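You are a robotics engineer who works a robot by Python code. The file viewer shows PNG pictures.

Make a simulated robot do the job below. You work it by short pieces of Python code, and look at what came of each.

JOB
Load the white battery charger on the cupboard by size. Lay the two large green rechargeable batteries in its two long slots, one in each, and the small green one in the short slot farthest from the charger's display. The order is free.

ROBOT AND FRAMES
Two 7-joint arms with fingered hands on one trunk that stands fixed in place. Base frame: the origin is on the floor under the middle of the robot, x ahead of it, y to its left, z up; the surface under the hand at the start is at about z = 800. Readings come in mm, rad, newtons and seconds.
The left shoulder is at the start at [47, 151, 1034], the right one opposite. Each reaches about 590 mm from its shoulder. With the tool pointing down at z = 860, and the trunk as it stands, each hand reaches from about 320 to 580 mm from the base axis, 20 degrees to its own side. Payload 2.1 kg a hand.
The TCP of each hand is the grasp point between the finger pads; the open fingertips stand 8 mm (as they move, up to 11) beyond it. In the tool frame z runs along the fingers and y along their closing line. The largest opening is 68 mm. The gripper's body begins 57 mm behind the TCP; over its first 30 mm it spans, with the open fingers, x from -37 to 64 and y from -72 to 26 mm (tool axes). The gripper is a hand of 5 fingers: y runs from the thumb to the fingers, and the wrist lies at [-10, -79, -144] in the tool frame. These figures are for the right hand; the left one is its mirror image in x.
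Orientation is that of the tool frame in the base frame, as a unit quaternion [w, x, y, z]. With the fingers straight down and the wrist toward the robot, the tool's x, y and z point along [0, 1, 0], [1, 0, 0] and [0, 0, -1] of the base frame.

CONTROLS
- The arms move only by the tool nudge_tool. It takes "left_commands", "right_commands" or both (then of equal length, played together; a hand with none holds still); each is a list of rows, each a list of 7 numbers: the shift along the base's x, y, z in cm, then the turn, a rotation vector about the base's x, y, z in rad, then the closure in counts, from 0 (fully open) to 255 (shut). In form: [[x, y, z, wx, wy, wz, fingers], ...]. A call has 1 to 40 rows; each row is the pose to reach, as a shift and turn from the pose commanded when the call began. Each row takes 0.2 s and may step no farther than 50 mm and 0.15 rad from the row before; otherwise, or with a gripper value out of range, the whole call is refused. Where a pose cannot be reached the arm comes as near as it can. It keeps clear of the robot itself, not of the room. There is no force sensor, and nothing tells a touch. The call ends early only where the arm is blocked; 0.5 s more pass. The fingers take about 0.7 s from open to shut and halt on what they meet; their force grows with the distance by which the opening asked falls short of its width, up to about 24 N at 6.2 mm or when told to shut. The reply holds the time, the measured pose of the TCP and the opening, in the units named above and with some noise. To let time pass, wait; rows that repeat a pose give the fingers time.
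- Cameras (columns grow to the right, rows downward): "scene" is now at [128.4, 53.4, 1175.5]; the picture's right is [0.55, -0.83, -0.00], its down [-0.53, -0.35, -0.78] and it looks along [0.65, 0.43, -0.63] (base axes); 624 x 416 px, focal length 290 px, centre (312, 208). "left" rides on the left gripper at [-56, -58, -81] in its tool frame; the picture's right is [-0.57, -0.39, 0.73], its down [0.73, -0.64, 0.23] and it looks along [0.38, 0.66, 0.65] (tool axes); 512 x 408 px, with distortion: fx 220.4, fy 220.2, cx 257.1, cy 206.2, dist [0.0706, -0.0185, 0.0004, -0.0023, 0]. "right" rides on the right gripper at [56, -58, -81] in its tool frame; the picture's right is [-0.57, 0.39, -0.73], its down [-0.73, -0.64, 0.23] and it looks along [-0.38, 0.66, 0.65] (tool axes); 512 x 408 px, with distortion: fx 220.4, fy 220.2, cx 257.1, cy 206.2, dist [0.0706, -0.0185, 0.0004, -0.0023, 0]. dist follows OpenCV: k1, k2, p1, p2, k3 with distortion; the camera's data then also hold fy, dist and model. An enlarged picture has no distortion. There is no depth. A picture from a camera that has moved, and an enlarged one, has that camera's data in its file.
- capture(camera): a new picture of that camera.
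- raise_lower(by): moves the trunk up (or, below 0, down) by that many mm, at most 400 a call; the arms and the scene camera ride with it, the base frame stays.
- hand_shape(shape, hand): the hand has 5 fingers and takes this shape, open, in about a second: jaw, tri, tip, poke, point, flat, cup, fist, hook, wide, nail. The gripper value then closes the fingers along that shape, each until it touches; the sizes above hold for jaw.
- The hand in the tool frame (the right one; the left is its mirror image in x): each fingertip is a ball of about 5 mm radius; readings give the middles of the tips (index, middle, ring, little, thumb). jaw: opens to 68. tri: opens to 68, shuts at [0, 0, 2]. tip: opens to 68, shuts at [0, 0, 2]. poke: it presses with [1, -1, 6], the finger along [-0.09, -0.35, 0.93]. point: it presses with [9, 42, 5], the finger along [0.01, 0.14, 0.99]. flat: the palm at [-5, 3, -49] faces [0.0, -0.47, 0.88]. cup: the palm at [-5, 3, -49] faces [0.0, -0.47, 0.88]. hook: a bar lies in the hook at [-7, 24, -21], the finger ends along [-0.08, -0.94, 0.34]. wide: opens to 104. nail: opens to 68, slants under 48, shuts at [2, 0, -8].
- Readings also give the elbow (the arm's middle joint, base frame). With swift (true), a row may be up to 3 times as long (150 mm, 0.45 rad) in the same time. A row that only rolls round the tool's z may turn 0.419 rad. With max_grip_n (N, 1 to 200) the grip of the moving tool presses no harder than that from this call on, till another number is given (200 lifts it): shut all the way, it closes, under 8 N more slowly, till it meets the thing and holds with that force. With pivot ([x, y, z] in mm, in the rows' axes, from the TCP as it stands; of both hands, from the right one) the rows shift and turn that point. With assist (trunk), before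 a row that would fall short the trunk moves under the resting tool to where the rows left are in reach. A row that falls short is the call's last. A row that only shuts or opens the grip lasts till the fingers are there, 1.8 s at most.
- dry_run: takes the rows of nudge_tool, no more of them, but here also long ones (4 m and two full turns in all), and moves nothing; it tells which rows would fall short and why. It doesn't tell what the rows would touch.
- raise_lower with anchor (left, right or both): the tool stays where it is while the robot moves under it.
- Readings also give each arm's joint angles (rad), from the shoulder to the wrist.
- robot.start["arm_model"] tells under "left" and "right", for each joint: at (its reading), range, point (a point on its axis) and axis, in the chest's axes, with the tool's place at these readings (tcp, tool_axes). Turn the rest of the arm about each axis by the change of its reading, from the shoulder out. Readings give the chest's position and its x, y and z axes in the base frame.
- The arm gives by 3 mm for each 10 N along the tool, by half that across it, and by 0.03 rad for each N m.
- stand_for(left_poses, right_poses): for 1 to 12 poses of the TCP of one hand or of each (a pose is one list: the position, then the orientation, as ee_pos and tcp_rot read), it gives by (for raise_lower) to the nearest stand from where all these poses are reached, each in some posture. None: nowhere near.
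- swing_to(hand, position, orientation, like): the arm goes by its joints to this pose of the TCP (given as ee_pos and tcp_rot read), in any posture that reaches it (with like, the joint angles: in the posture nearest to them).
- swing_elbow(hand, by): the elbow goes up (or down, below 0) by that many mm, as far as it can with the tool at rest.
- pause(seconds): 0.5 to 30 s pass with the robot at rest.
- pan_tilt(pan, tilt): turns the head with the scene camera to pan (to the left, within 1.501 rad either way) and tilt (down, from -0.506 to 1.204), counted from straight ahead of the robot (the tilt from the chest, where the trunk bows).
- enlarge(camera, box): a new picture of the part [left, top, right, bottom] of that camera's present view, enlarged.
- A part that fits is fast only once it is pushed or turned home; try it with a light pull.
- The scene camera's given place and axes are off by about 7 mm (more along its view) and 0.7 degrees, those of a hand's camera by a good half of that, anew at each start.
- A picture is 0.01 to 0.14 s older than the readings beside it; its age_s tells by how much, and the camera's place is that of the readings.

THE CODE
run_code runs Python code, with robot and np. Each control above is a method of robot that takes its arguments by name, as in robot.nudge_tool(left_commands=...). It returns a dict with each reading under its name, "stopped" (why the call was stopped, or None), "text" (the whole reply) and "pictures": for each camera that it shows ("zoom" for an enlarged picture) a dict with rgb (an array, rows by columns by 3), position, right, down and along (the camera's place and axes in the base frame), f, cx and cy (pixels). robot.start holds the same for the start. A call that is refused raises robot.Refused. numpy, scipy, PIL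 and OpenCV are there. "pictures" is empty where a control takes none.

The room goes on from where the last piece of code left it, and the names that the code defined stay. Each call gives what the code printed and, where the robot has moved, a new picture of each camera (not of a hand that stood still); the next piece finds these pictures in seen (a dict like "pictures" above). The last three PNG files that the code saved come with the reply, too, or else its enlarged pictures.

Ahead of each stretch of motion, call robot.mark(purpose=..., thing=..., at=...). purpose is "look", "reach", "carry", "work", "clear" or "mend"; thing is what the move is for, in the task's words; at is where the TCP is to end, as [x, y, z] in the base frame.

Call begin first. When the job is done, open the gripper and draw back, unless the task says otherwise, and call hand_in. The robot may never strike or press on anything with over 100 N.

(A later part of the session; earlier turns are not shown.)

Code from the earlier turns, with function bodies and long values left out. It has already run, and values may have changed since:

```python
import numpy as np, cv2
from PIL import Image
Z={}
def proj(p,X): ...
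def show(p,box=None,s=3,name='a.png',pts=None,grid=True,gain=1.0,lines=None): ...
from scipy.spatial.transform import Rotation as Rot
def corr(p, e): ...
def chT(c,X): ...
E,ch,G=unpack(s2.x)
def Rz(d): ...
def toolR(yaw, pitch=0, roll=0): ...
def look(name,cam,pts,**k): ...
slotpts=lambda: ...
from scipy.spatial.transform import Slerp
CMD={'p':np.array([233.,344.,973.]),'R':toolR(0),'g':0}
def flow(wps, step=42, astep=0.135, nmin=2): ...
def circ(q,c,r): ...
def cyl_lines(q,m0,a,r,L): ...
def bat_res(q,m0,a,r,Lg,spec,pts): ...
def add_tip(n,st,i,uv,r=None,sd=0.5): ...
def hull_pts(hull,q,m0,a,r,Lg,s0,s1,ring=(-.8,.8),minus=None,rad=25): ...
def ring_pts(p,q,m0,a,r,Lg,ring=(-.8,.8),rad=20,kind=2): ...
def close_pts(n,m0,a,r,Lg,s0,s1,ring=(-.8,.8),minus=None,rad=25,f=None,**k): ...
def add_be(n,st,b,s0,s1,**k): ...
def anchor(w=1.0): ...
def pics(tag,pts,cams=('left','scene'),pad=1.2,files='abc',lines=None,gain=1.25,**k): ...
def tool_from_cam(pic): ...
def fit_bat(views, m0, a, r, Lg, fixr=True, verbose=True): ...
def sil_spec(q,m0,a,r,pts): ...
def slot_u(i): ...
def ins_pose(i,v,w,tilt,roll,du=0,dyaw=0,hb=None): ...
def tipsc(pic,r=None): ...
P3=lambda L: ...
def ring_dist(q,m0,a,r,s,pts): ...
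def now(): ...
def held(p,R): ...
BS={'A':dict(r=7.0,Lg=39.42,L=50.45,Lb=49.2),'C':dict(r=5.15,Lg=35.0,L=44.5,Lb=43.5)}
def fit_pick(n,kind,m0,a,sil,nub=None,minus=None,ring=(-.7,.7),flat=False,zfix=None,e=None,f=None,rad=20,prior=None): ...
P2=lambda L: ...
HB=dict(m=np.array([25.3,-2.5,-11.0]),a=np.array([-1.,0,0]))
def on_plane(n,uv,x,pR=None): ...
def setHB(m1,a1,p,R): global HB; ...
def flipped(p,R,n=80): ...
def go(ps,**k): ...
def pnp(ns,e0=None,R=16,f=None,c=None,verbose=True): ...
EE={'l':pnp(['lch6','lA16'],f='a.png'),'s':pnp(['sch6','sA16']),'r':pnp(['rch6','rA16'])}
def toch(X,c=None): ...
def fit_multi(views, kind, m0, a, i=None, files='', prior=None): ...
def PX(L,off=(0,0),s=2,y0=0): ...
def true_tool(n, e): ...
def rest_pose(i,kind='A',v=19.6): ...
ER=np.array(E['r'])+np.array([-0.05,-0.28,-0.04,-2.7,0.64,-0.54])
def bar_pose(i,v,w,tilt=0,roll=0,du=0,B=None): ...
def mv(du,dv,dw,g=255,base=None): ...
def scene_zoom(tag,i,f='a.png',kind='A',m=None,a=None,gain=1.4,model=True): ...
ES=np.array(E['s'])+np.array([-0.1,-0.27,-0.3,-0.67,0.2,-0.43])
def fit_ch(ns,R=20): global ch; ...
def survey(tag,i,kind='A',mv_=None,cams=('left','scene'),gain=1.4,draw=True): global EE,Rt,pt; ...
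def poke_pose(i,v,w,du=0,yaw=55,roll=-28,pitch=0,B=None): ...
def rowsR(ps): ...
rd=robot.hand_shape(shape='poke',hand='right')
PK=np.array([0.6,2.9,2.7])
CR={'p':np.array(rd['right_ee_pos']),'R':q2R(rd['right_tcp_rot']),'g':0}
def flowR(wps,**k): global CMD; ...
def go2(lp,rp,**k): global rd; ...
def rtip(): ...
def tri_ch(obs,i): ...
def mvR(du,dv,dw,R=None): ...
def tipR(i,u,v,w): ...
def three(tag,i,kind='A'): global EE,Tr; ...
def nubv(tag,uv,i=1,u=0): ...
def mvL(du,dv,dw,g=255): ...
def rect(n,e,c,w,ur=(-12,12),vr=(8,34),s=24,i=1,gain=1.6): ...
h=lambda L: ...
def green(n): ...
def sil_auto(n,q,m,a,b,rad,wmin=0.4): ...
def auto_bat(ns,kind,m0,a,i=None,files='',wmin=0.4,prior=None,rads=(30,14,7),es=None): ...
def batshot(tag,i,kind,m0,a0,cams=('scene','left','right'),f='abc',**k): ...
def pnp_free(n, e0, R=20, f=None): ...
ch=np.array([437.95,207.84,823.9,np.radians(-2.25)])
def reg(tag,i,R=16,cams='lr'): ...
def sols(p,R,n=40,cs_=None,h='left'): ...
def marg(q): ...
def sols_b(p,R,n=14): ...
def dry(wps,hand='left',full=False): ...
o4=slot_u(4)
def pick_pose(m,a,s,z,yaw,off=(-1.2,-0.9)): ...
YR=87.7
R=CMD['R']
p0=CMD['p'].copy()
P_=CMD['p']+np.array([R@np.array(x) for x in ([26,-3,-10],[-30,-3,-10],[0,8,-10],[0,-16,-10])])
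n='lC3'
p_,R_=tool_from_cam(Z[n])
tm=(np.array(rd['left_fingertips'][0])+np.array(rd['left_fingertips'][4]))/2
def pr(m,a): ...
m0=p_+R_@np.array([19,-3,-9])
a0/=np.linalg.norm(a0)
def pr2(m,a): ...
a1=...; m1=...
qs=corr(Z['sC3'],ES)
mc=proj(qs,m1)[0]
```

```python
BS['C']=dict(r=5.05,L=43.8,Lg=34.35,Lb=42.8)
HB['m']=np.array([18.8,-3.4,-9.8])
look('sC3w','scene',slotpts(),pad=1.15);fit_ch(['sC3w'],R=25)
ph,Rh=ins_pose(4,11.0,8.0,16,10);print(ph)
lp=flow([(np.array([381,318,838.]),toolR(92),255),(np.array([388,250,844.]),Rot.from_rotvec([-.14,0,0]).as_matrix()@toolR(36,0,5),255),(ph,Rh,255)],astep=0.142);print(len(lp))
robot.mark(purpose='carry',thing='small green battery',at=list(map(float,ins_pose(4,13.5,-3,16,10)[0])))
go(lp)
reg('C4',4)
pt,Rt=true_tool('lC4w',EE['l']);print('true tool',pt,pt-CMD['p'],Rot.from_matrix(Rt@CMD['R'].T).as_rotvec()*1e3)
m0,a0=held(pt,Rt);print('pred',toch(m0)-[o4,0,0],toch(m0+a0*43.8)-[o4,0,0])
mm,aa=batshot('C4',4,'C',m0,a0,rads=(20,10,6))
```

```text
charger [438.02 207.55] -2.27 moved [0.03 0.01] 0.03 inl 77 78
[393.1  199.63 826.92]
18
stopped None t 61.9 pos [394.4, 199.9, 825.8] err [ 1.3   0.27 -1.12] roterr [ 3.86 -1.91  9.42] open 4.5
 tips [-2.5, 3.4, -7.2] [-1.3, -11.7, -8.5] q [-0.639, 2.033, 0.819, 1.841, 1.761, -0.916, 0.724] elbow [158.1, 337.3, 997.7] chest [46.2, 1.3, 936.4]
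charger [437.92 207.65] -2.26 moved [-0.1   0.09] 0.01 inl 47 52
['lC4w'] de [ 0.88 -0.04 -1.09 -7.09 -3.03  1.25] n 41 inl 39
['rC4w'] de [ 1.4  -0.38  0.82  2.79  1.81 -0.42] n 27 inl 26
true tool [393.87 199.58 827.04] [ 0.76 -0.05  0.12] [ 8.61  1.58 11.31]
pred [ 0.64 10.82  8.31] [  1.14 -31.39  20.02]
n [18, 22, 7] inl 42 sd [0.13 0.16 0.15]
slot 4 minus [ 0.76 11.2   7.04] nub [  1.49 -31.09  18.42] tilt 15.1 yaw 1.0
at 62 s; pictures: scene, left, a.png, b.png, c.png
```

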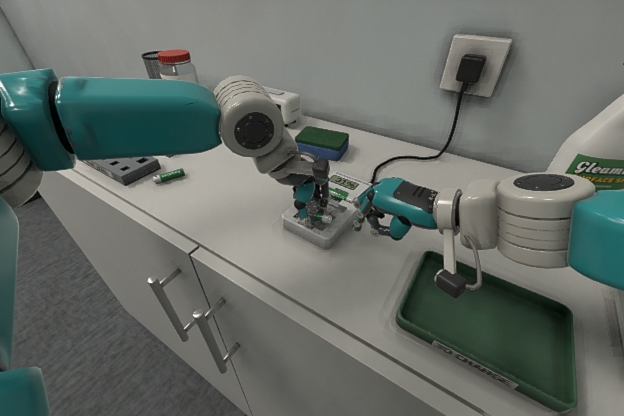

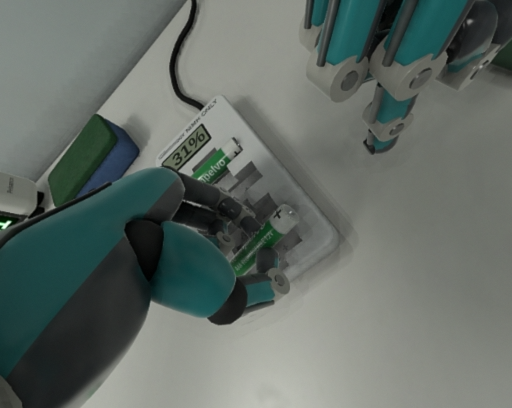

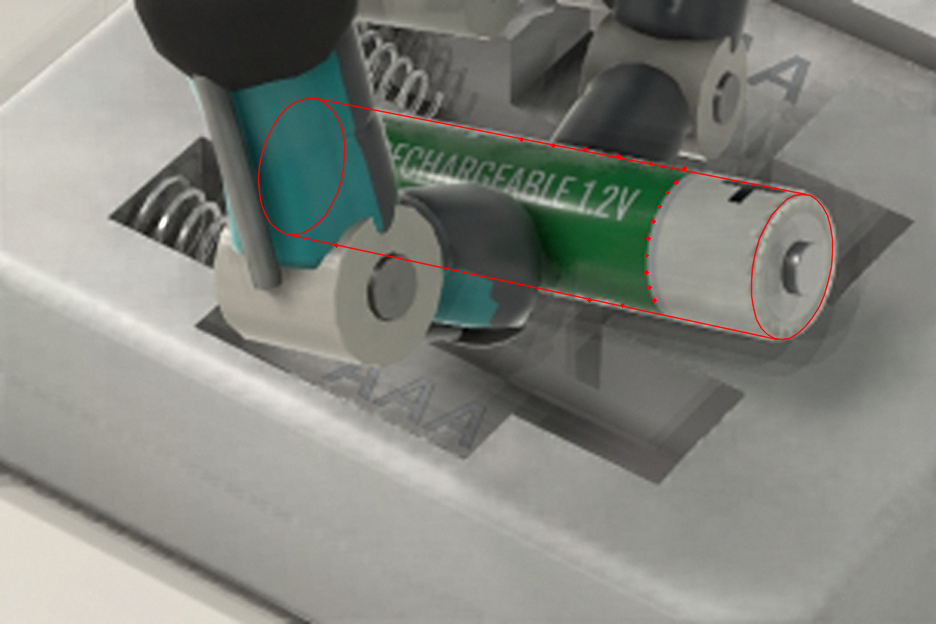

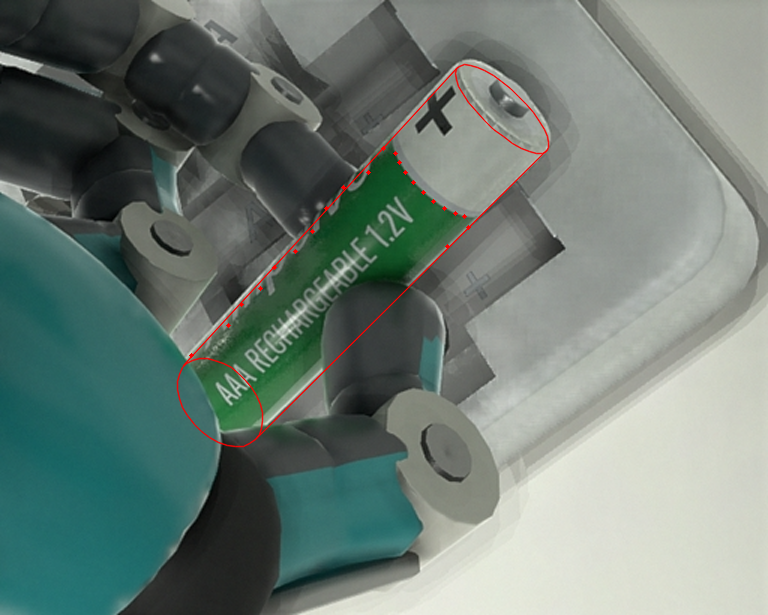

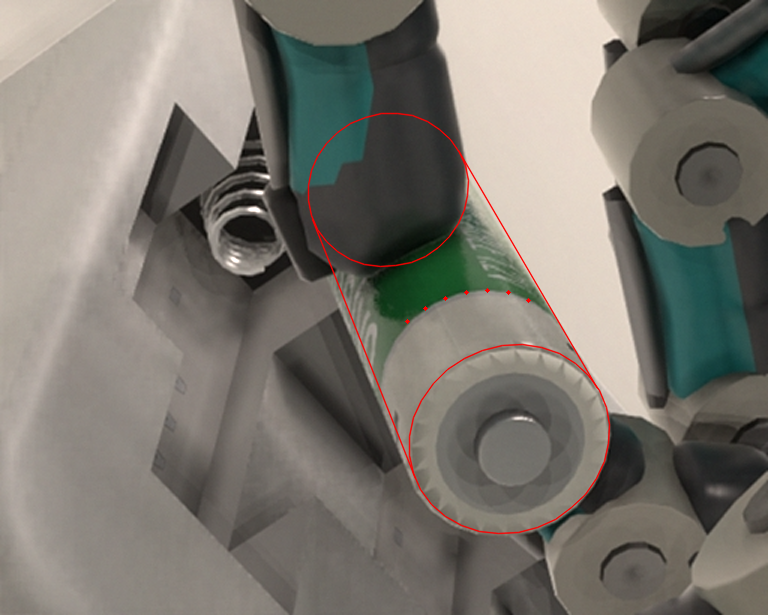

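```python
def move_held(m,a,i,u,v,w,tilt,dyaw=0):
    # commanded pose that takes the measured battery (m,a) to the wanted one
    t=np.radians(tilt);aw=Rz(np.degrees(ch[3])+dyaw)@np.array([0,-np.cos(t),np.sin(t)]);ax=np.cross(a,aw);dR=Rot.from_rotvec(ax).as_matrix()
    mw=chT(ch,[slot_u(i)+u,v,w])[0];ptn=mw+dR@(pt-m)
    return CMD['p']+(ptn-pt),dR@CMD['R'],ptn,dR@Rt
p1,R1,ptn,Rtn=move_held(mm,aa,4,0,13.6,-3.5,15.3)
print(p1-CMD['p']);print(np.array([toch(ptn+Rtn@np.array(t))-[o4,0,0] for t in rd['left_fingertips']]))
p0=CMD['p'].copy();d=p1-p0
robot.mark(purpose='carry',thing='small green battery',at=list(map(float,p1)))
go([(p0+d*[.9,.5,.45],R1,255),(p0+d*[1,.85,.82],R1,255),(p1,R1,255)])
reg('C5',4)
pt,Rt=true_tool('lC5w',EE['l']);print('true tool',pt,pt-CMD['p'],Rot.from_matrix(Rt@CMD['R'].T).as_rotvec()*1e3)
m0,a0=rest_pose(4,'C',13.6);m0=m0+[0,0,1.2]
mm,aa=batshot('C5',4,'C',m0,a0,rads=(20,10,6))
```

```text
[ -0.99   2.38 -10.44]
[[ 7.37 -7.93 -0.44]
 [ 5.24  6.43 25.78]
 [ 3.32 19.74 28.31]
 [ 3.39 26.92 30.3 ]
 [-7.32 -6.6   3.24]]
stopped None t 62.8 pos [395.0, 201.3, 817.5] err [ 2.89 -0.71  1.02] roterr [-2.63 -0.74  2.53] open 5.1
 tips [-2.8, 4.4, -7.9] [-2.0, -12.0, -7.2] q [-0.665, 2.019, 0.812, 1.838, 1.761, -0.881, 0.689] elbow [158.3, 340.4, 994.8] chest [46.1, 0.9, 935.6]
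charger [437.82 207.38] -2.56 moved [-0.1  -0.26] -0.31 inl 40 42
['lC5w'] de [ 1.23 -0.01 -0.04 -1.33 -3.21 -3.89] n 37 inl 33
['rC5w'] de [ 0.24  0.38  1.07  9.24  6.64 -8.42] n 27 inl 23
true tool [393.69 200.91 817.38] [ 1.58 -1.1   0.9 ] [-1.51 -1.25  9.15]
n [18, 20, 12] inl 46 sd [0.1  0.15 0.1 ]
slot 4 minus [ 1.84 11.77 -0.99] nub [ -0.25 -31.03   8.08] tilt 11.9 yaw -2.8
at 63 s; pictures: scene, left, a.png, b.png, c.png
```

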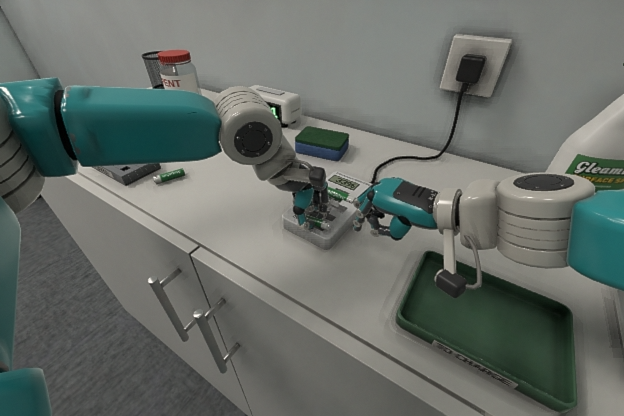

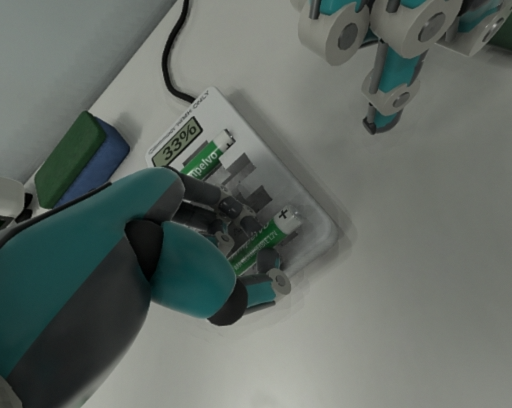

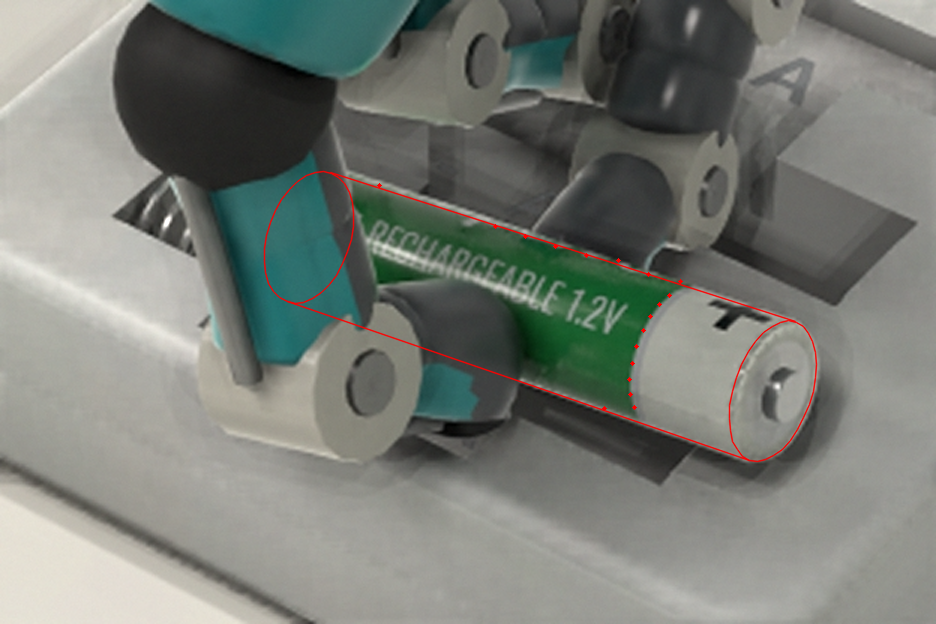

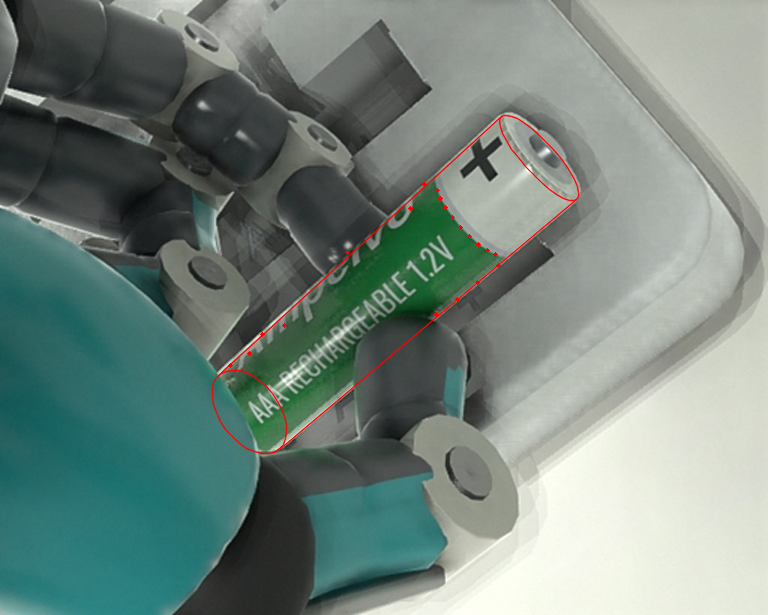

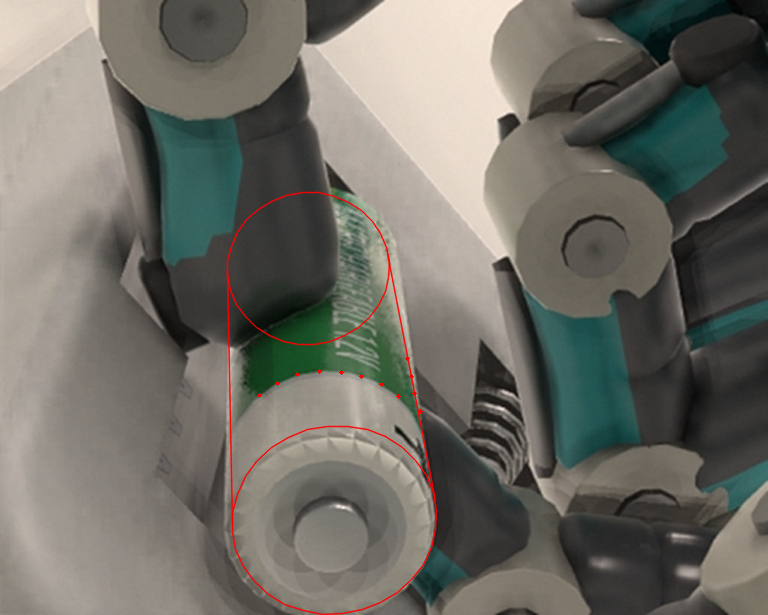

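```python
ch=np.array([438.0,207.55,823.9,np.radians(-2.28)])
EE['l']=pnp('lC5w',e0=E['l'],R=30);EE['r']=pnp('rC5w',e0=ER,R=30)
mm,aa=auto_bat(['sC5b','lC5b','rC5b'],'C',mm,aa,4,rads=(10,6))
look('sC5m','scene',chT(ch,[[o4+10,26,0],[o4-10,26,0],[o4+22,-16,5],[o4-14,-16,0]]),pad=1.0,minw=45)
look('lC5m','left',chT(ch,[[o4+25,18,0],[o4-10,18,0],[o4+25,-16,0],[o4-14,-16,0]]),pad=1.0,minw=45)
look('rC5m','right',chT(ch,[[o4+30,18,10],[o4-18,18,0],[o4+30,-16,-3],[o4-18,-16,0]]),pad=1.0,minw=45)
for n,f in zip(('sC5m','lC5m','rC5m'),'abc'): show(Z[n],s=2,name=f+'.png',gain=1.6)
```

```text
['lC5w'] de [  1.12  -0.11   0.18  -0.69  -2.96 -11.76] n 37 inl 33
['rC5w'] de [ 0.68  1.15  1.22 12.81  4.66 -9.42] n 27 inl 23
n [18, 20, 12] inl 40 sd [0.09 0.14 0.11]
slot 4 minus [ 1.68 11.67 -1.01] nub [ -0.27 -31.13   8.12] tilt 12.0 yaw -2.6
at 63 s; pictures: a.png, b.png, c.png
```

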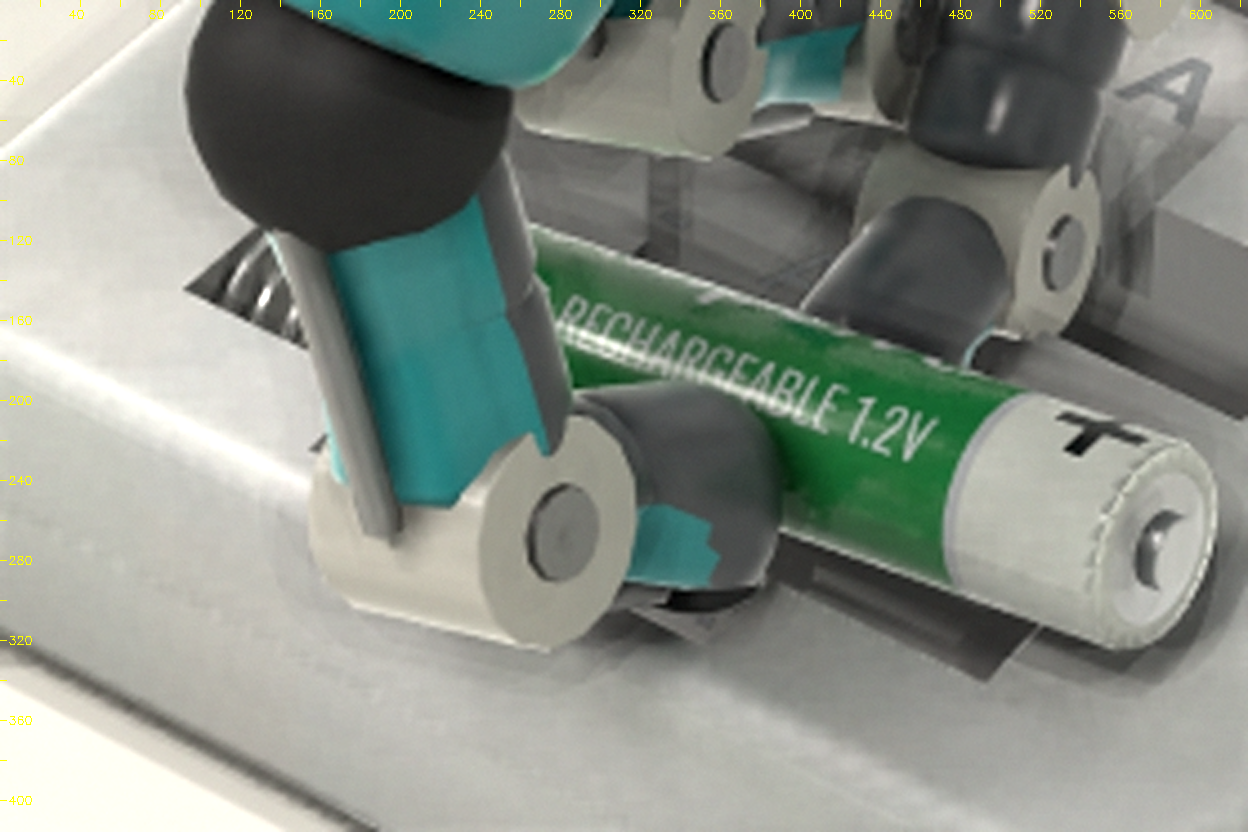

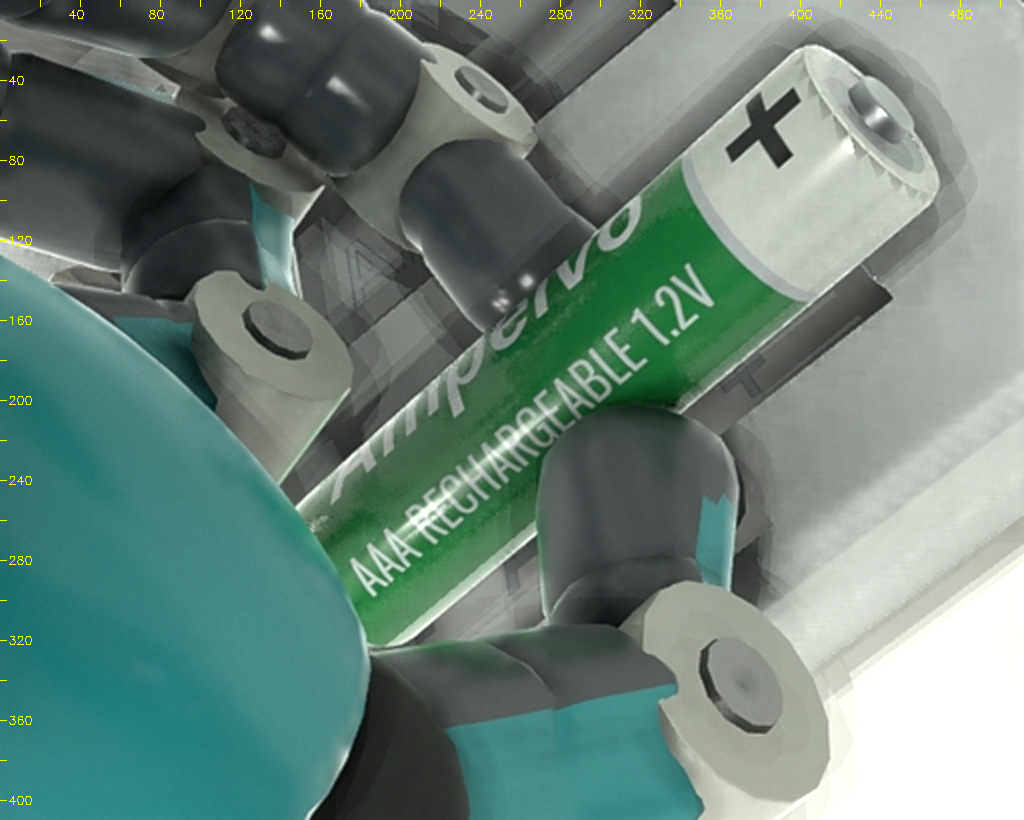

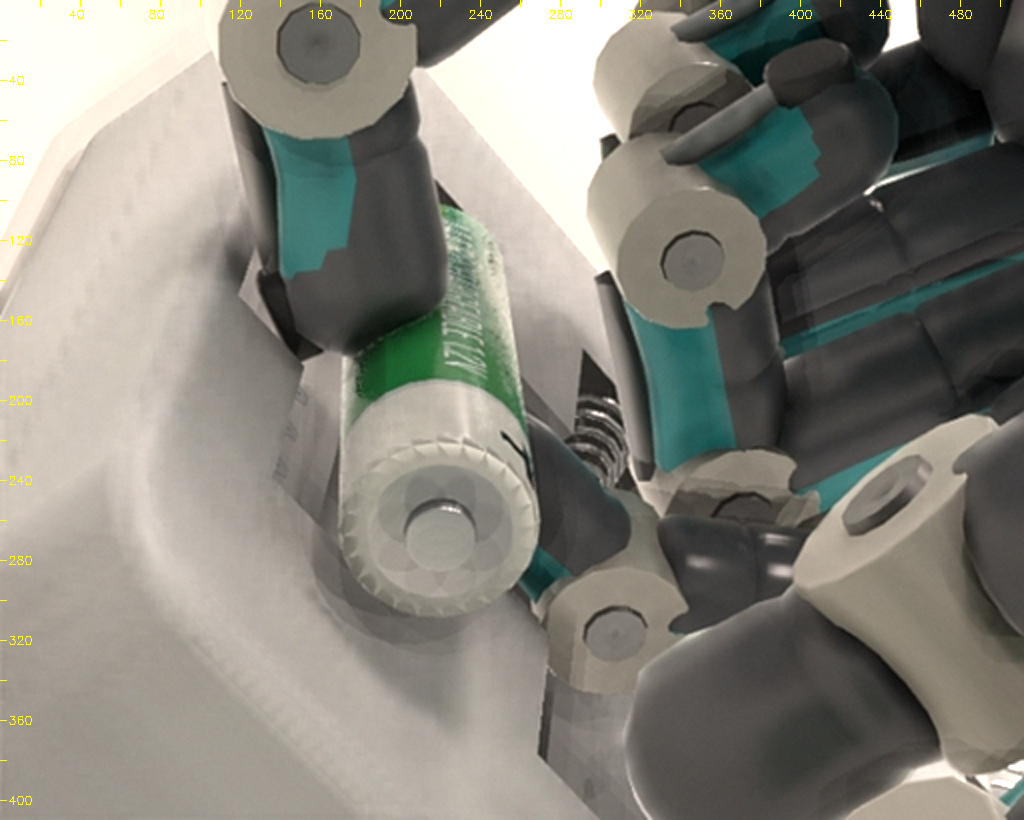

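```python
H=lambda x,y:(x/2,y/2)
EE['s']=pnp_free('sC5w',ES);print(EE['s']-ES)
Xi=tri_ch([('sC5m',H(1062,255)),('lC5m',H(483,88)),('rC5m',H(615,635))],4)
Xth=tri_ch([('sC5m',H(563,532)),('lC5m',H(742,686)),('rC5m',H(318,42))],4)
Xm=tri_ch([('sC5m',H(722,62)),('lC5m',H(278,328)),('rC5m',H(693,260))],4)
Xm2=tri_ch([('lC5m',H(252,132)),('rC5m',H(748,520))],4)
Xn=tri_ch([('sC5m',H(755,594)),('rC5m',H(312,352))],4)
q=corr(Z['rC5m'],EE['r'])
for X,px in ((Xi,70),(Xth,100),(Xm,73)): print('radius',px/2*((X-q['position'])@q['along'])/q['f'])
pt,Rt=true_tool('lC5w',EE['l'])
for X in (Xi,Xth,Xm,Xm2,Xn): print('tool',Rt.T@(X-pt))
print(np.array([toch(pt+Rt@np.array(t))-[o4,0,0] for t in rd['left_fingertips']])[[0,4]])
EE['s']=ES
```

```text
['sC5w'] de [ 0.06  0.09  0.05  0.23 -0.14  0.11] n 42 inl 41
[ 1.77  0.74  0.81  2.01 -4.15 -2.35]
[ 19.54 -12.4    3.19] [0.16 0.17 0.04]
[-20.3  -10.4   12.83] [0.28 0.14 0.2 ]
[ 6.6  -0.42 18.49] [0.19 0.21 0.17]
[23.37 -0.85 10.28] [0.03 0.03]
[ -6.5  -11.93   0.25] [0.59 0.59]
radius 4.257183638186831
radius 5.547317672646694
radius 4.512787620750478
tool [ -7.39  13.82 -10.9 ]
tool [ -5.61 -27.07 -13.93]
tool [  0.76  -1.47 -26.55]
tool [  1.53  16.49 -21.47]
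tool [ -4.51 -11.28  -3.91]
[[ 9.48 -8.96  0.77]
 [-6.82 -8.61  2.8 ]]
at 63 s; pictures: none, as the robot has not moved
```

```python
Rc=Rz(np.degrees(ch[3]));Pp=mm+aa*20
dR=Rot.from_rotvec(Rc@np.array([-np.radians(2),0,0])).as_matrix()@Rot.from_rotvec(aa*np.radians(7)).as_matrix()
print('knuckles after',toch(Pp+dR@(Xi-Pp))-[o4,0,0],toch(Pp+dR@(Xth-Pp))-[o4,0,0],'minus',toch(Pp+dR@(mm-Pp))-[o4,0,0])
R1=dR@CMD['R'];p1=CMD['p']+(Pp+dR@(pt-Pp)-pt)+Rc@np.array([-0.9,2.3,0.3])
assert toch(Pp+dR@(Xi-Pp))[2]>4.5
robot.mark(purpose='carry',thing='small green battery',at=list(map(float,p1)))
go([(p1,R1,255),(p1,R1,203)])
robot.mark(purpose='clear',thing='small green battery',at=list(map(float,p1+[0,0,14])))
go([(p1+Rc@[-0.8,0,2],R1,188),(p1+Rc@[-1.2,0.5,7],R1,186),(p1+Rc@[-1.2,2,14],R1,186)])
reg('C6',4)
m0,a0=rest_pose(4,'C',14)
mm,aa=batshot('C6',4,'C',m0,a0,rads=(25,10,6))
```

```text
knuckles after [ 19.52 -11.84   5.59] [-21.23 -10.66  10.37] minus [ 1.68 11.51 -1.69]
stopped None t 63.8 pos [393.7, 203.3, 817.1] err [ 1.24 -0.7  -0.13] roterr [3.12 3.17 1.36] open 13.4
 tips [-3.5, 7.2, -7.5] [-2.2, -16.1, -9.4] q [-0.634, 1.922, 0.785, 1.937, 1.623, -0.787, 0.773] elbow [141.0, 348.1, 983.0] chest [46.4, 1.0, 935.5]
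stopped None t 64.8 pos [393.0, 206.2, 830.2] err [ 1.66  0.15 -1.03] roterr [3.12 3.17 1.36] open 19.1
 tips [-0.7, 14.8, -7.7] [-0.8, -15.0, -8.3] q [-0.592, 1.911, 0.799, 1.934, 1.66, -0.838, 0.75] elbow [137.4, 350.4, 985.5] chest [46.4, 1.0, 935.6]
charger [438.11 208.46] -3.98 moved [0.11 0.91] -1.7 inl 47 51
['lC6w'] de [ 1.53  0.4  -0.1  -2.59 -0.88 -0.12] n 44 inl 40
['rC6w'] de [ 0.91  0.04  1.01  6.22  3.57 -2.46] n 35 inl 34
n [16, 15, 4] inl 33 sd [0.17 0.21 0.18]
slot 4 minus [-0.27 11.89 -4.92] nub [ -1.29 -30.2    7.16] tilt 16.0 yaw -1.4
at 65 s; pictures: scene, left, a.png, b.png, c.png
```

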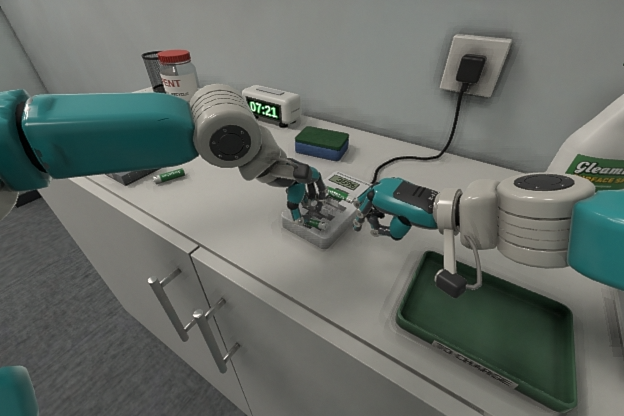

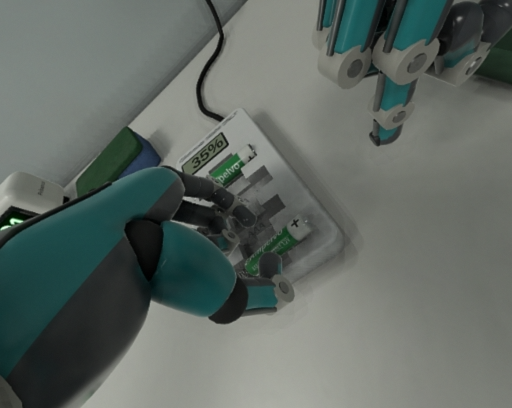

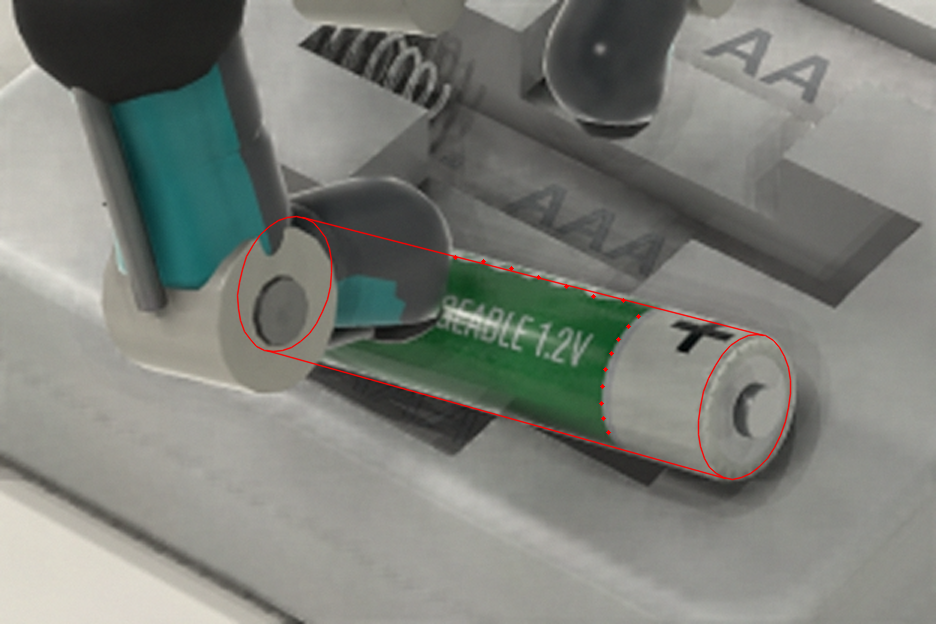

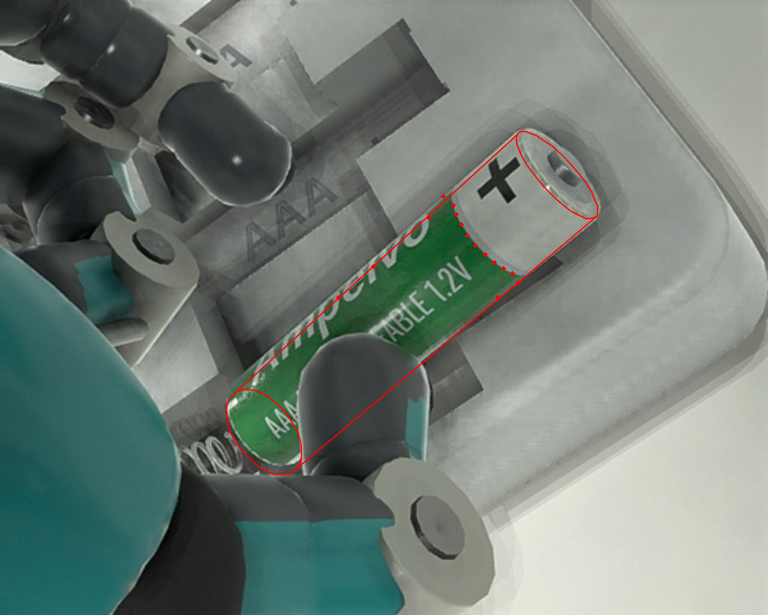

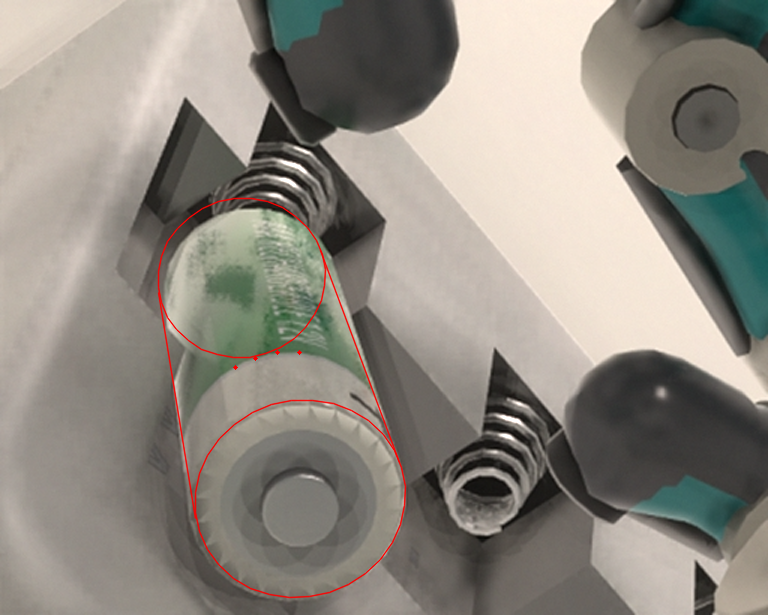

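```python
look('lC6m','left',chT(ch,[[o4+9,26,0],[o4-9,26,0],[o4+9,4,0],[o4-9,4,0]]),pad=1.0,minw=45);q=corr(Z['lC6m'],EE['l'])
show(Z['lC6m'],s=2,name='a.png',gain=1.6,lines=[proj(q,chT(ch,[[o4+3*np.cos(t),v,-4.7+3*np.sin(t)] for t in np.linspace(0,np.pi,12)])) for v in (12,15)])
Tr=CR['p']+CR['R']@PK;print(toch(Tr)-[o4,0,0]);ims=[]
for cam in ('left','right','scene'):
    c=cam[0];n=c+'C6t';look(n,cam,np.array([Tr+[9,9,12],Tr-[9,9,9]]),pad=1.25,minw=45);q=corr(Z[n],EE[c]);show(Z[n],s=1.5,name='/tmp/t.png',gain=1.5,lines=[circ(q,Tr,4.6)]);ims.append(np.array(Image.open('/tmp/t.png'))[:615])
Image.fromarray(np.concatenate(ims[:2],1)).save('b.png');Image.fromarray(ims[2]).save('c.png');Image.open('a.png').copy().save('a.png')
```

```text
[  1.9  -68.29  28.  ]
at 65 s; pictures: b.png, c.png, a.png
```

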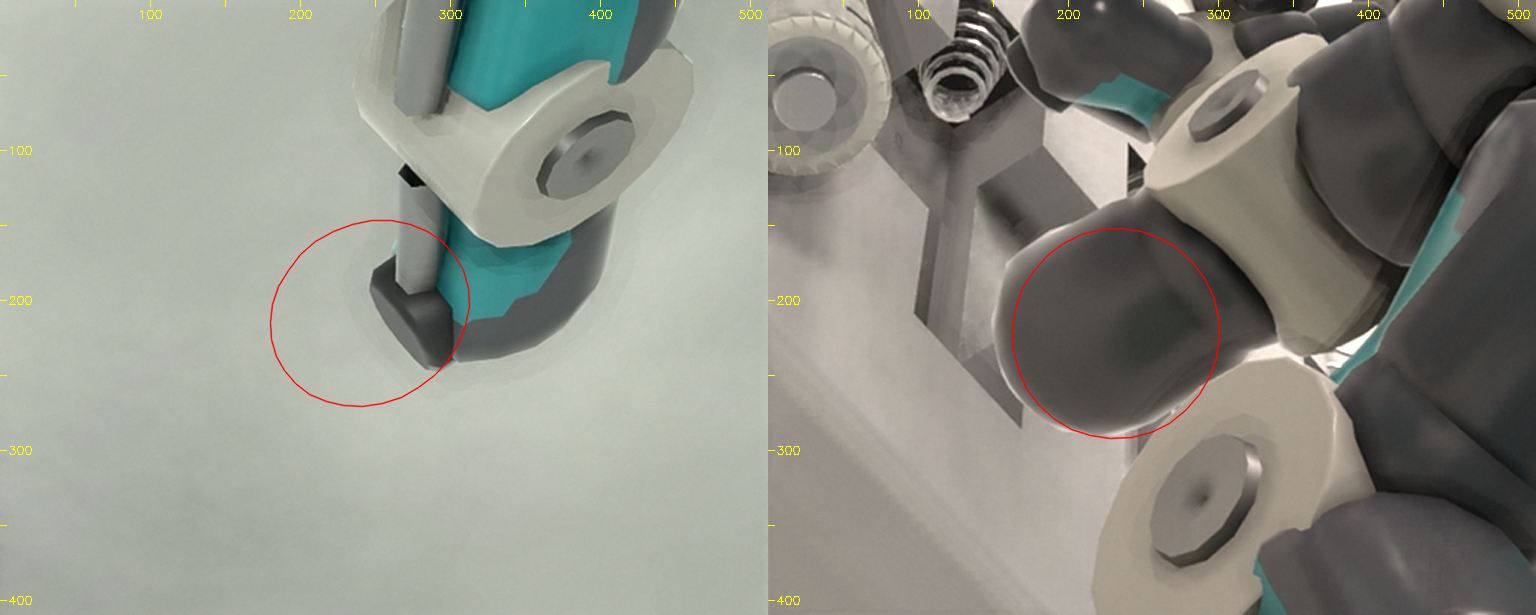

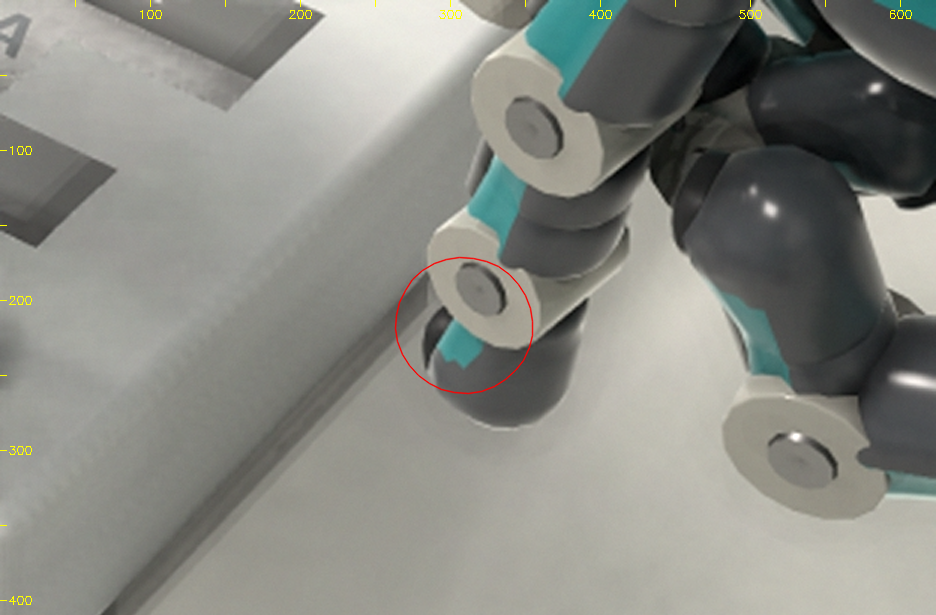

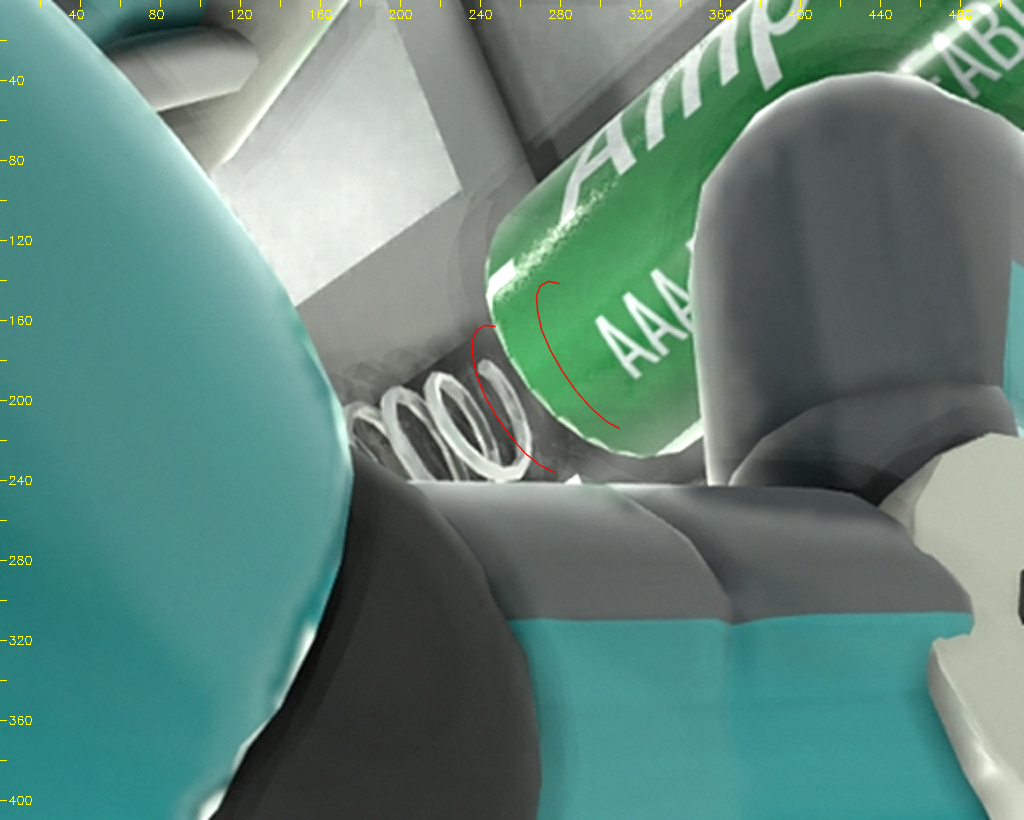

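```python
T15=lambda x,y:(x/1.5,y/1.5)
Xt=tri_ch([('lC6t',T15(500,262)),('rC6t',T15(1100-768,330)),('sC6t',T15(503,358))],4)
Xn=tri_ch([('lC6t',T15(437,368)),('sC6t',T15(428,372))],4)
CRT=Xt-CR['p'];print(CRT, 'tool',CR['R'].T@CRT)
pa,Ra=bar_pose(4,33,13,12);pb,Rb=bar_pose(4,34,0.5,12)
lp=flow([(bar_pose(4,16,16,14)[0],Slerp([0,1],Rot.from_matrix([CMD['R'],Ra]))(0.5).as_matrix(),225),(pa,Ra,255)],step=14)+[(bar_pose(4,34,6,12)[0],Rb,255),(bar_pose(4,34,2.5,12)[0],Rb,255),(pb,Rb,255)]
CRn=Rz(np.degrees(ch[3])+90-YR)@CR['R'];CRT=Rz(np.degrees(ch[3])+90-YR)@CRT
tg=lambda u,v,w:(chT(ch,[o4+u,v,w])[0]-CRT,CRn,0)
rp=flowR([tg(-0.5,-52,18),tg(-1.2,-39.5,13.6)],step=7)
print(len(lp),len(rp))
robot.mark(purpose='reach',thing='charger rim and the small green battery',at=list(map(float,pb)))
go2(lp,rp,max_grip_n=10)
three('C7',4,'C')
```

```text
[ -1.38 -73.13  29.79] [0.18 0.21 0.32]
[ -2.98 -68.45  27.51] [0.08 0.08]
[-4.05 -0.69  1.04] tool [ 4.02 -0.17 -1.33]
6 6
stopped None t 66.5 rows 6
left [395.4, 245.2, 819.5] err [ 0.72 -0.66  2.58] rot [-0.37 -1.46  1.39] open 0.0 tips [-2.0, 1.9, -7.6] [-1.0, -5.4, -9.6] q [-0.586, 1.824, 0.763, 1.874, 1.614, -0.826, 0.525] elbow [123.7, 359.8, 969.9]
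right [388.6, 171.2, 836.8] err [-2.33 -1.8   0.34] rot [ 0.83 -0.24  4.94] open 0.3 tips [2.2, 1.1, 2.1] [4.6, -2.2, -27.5] q [2.053, 0.012, -2.11, 1.262, -2.688, -0.403, -1.712] elbow [274.6, -132.3, 985.6]
charger [438.72 208.01] -4.23 moved [ 0.61 -0.44] -0.25 inl 51 53
['lC7w'] de [-1.05 -1.85 -0.28  3.17  0.04  1.39] n 70 inl 68
['rC7w'] de [-0.22 -1.66 -0.29 -0.83 -0.42 -0.17] n 26 inl 25
right tip (commanded) [ -1.66 -39.32  13.6 ]
at 66 s; pictures: scene, right, left, a.png, b.png, c.png
```

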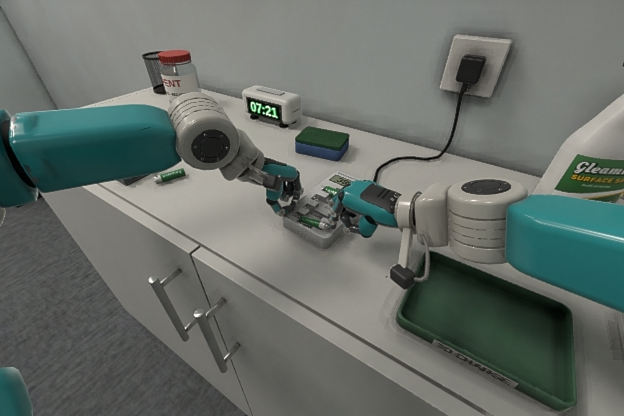

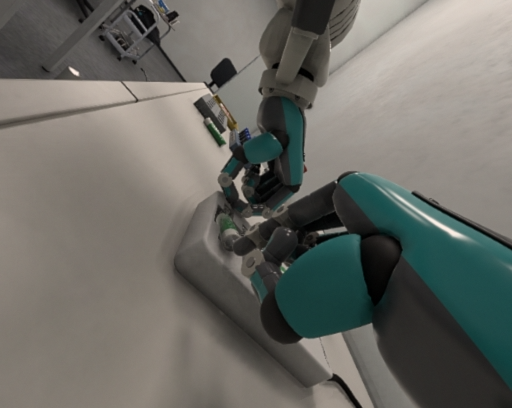

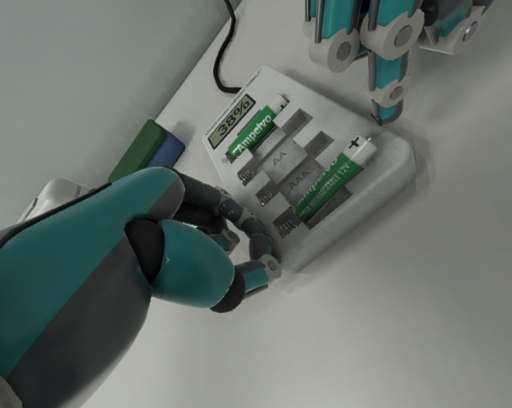

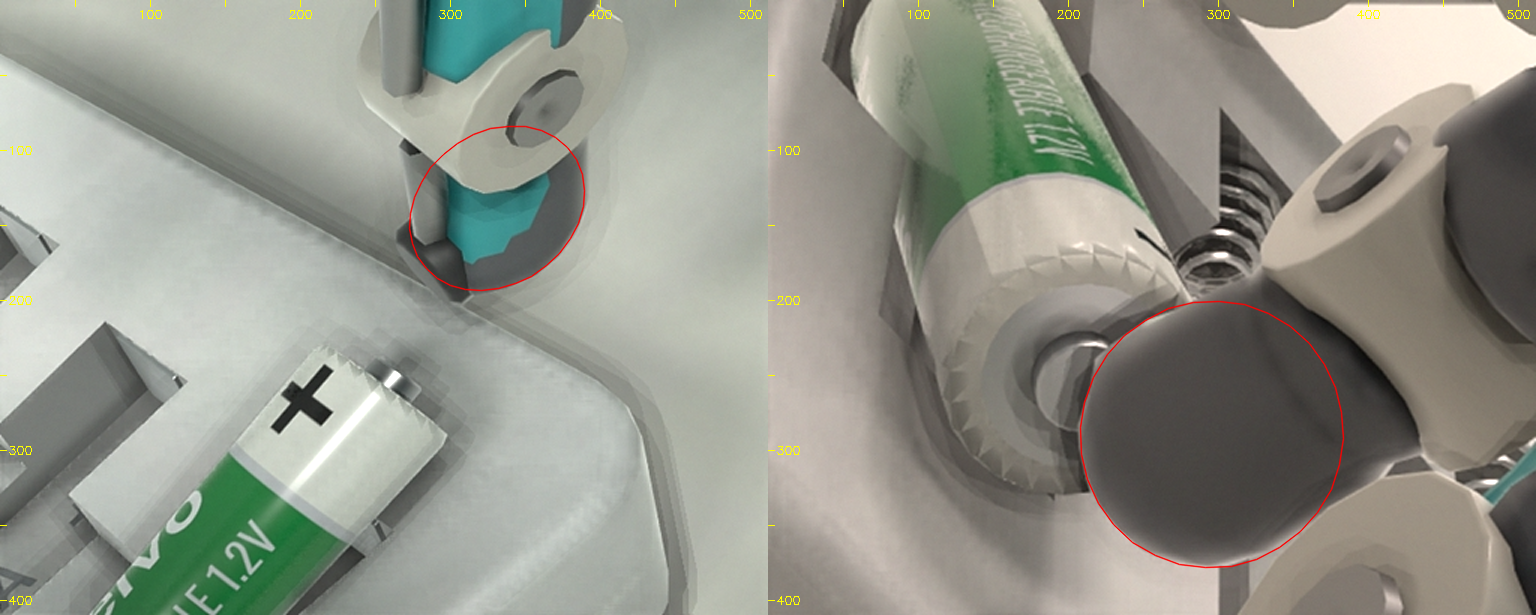

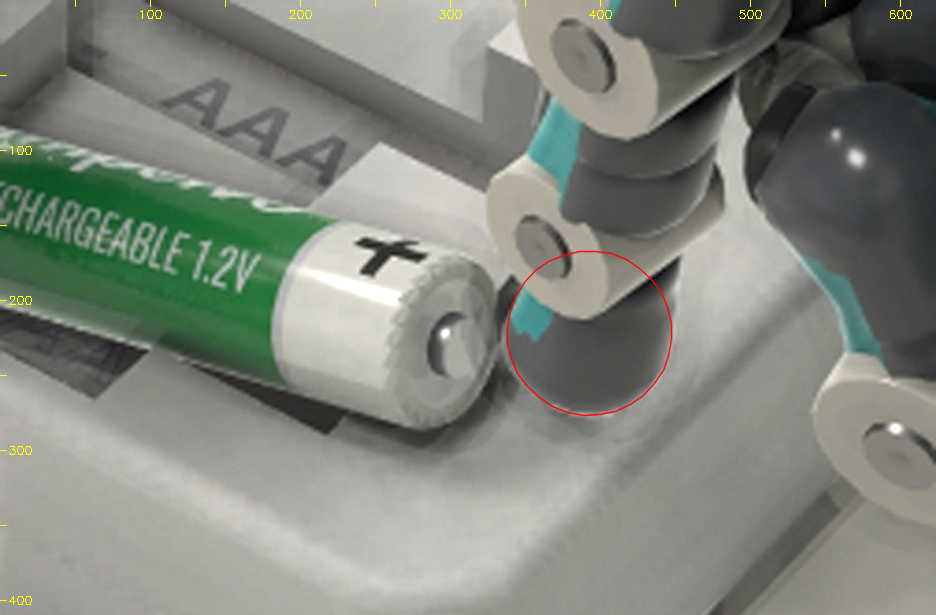

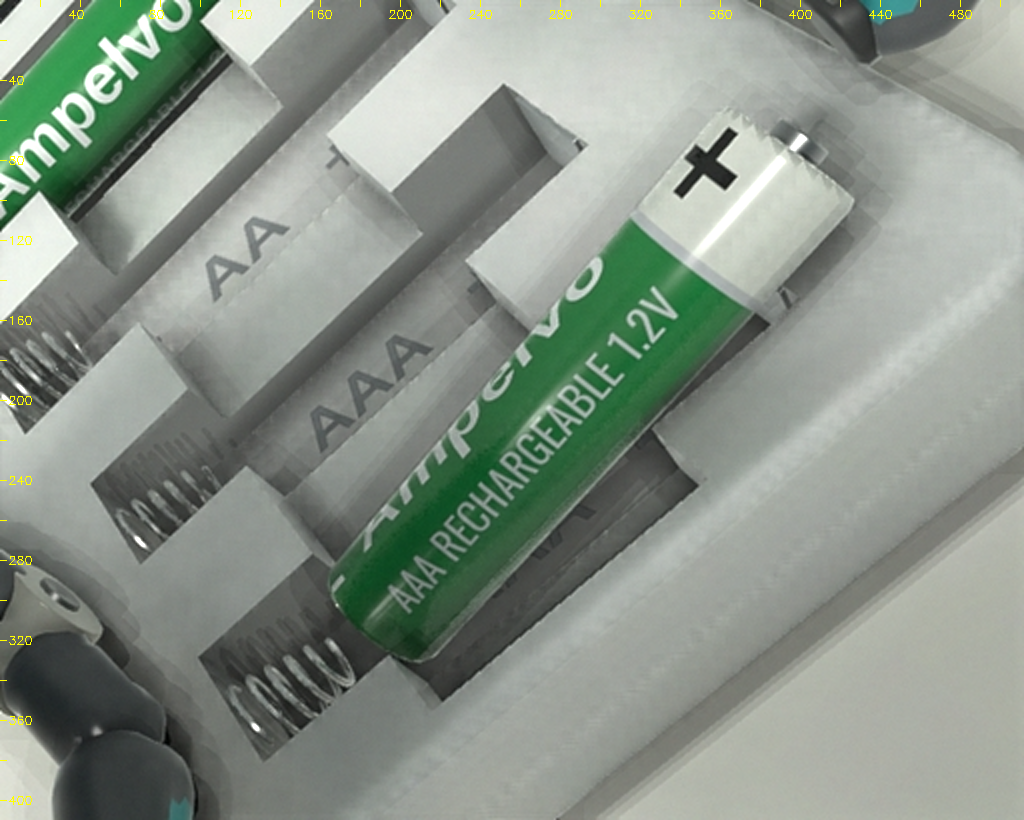

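```python
mm,aa=batshot('C7',4,'C',mm,aa,rads=(20,10,6),f='')
Xt=tri_ch([('lC7t',T15(500,207)),('rC7t',T15(1210-768,435)),('sC7t',T15(591,333))],4)
Xn=tri_ch([('lC7t',T15(460,300)),('sC7t',T15(504,358))],4)
Xnub=tri_ch([('lC7t',T15(401,374)),('sC7t',T15(460,347)),('rC7t',T15(1083-768,390))],4)
pt,Rt=true_tool('lC7w',EE['l']);print(pt-CMD['p'],np.array([toch(pt+Rt@np.array(t))-[o4,0,0] for t in rd['left_fingertips']])[[0,4]])
```

```text
n [18, 19, 15] inl 50 sd [0.1  0.09 0.06]
slot 4 minus [ 0.5  11.72 -5.16] nub [ -1.49 -30.19   7.42] tilt 16.7 yaw -2.7
[ -1.78 -39.53  13.67] [0.06 0.08 0.11]
[ -3.21 -34.95  10.72] [0.33 0.33]
[ -1.4  -30.73   7.28] [0.11 0.15 0.1 ]
[ 0.37 -1.08  3.05] [[ 3.08 33.06  3.92]
 [-4.23 34.41  5.69]]
at 66 s; pictures: 821_zoom.png, 823_zoom.png, 825_zoom.png
```

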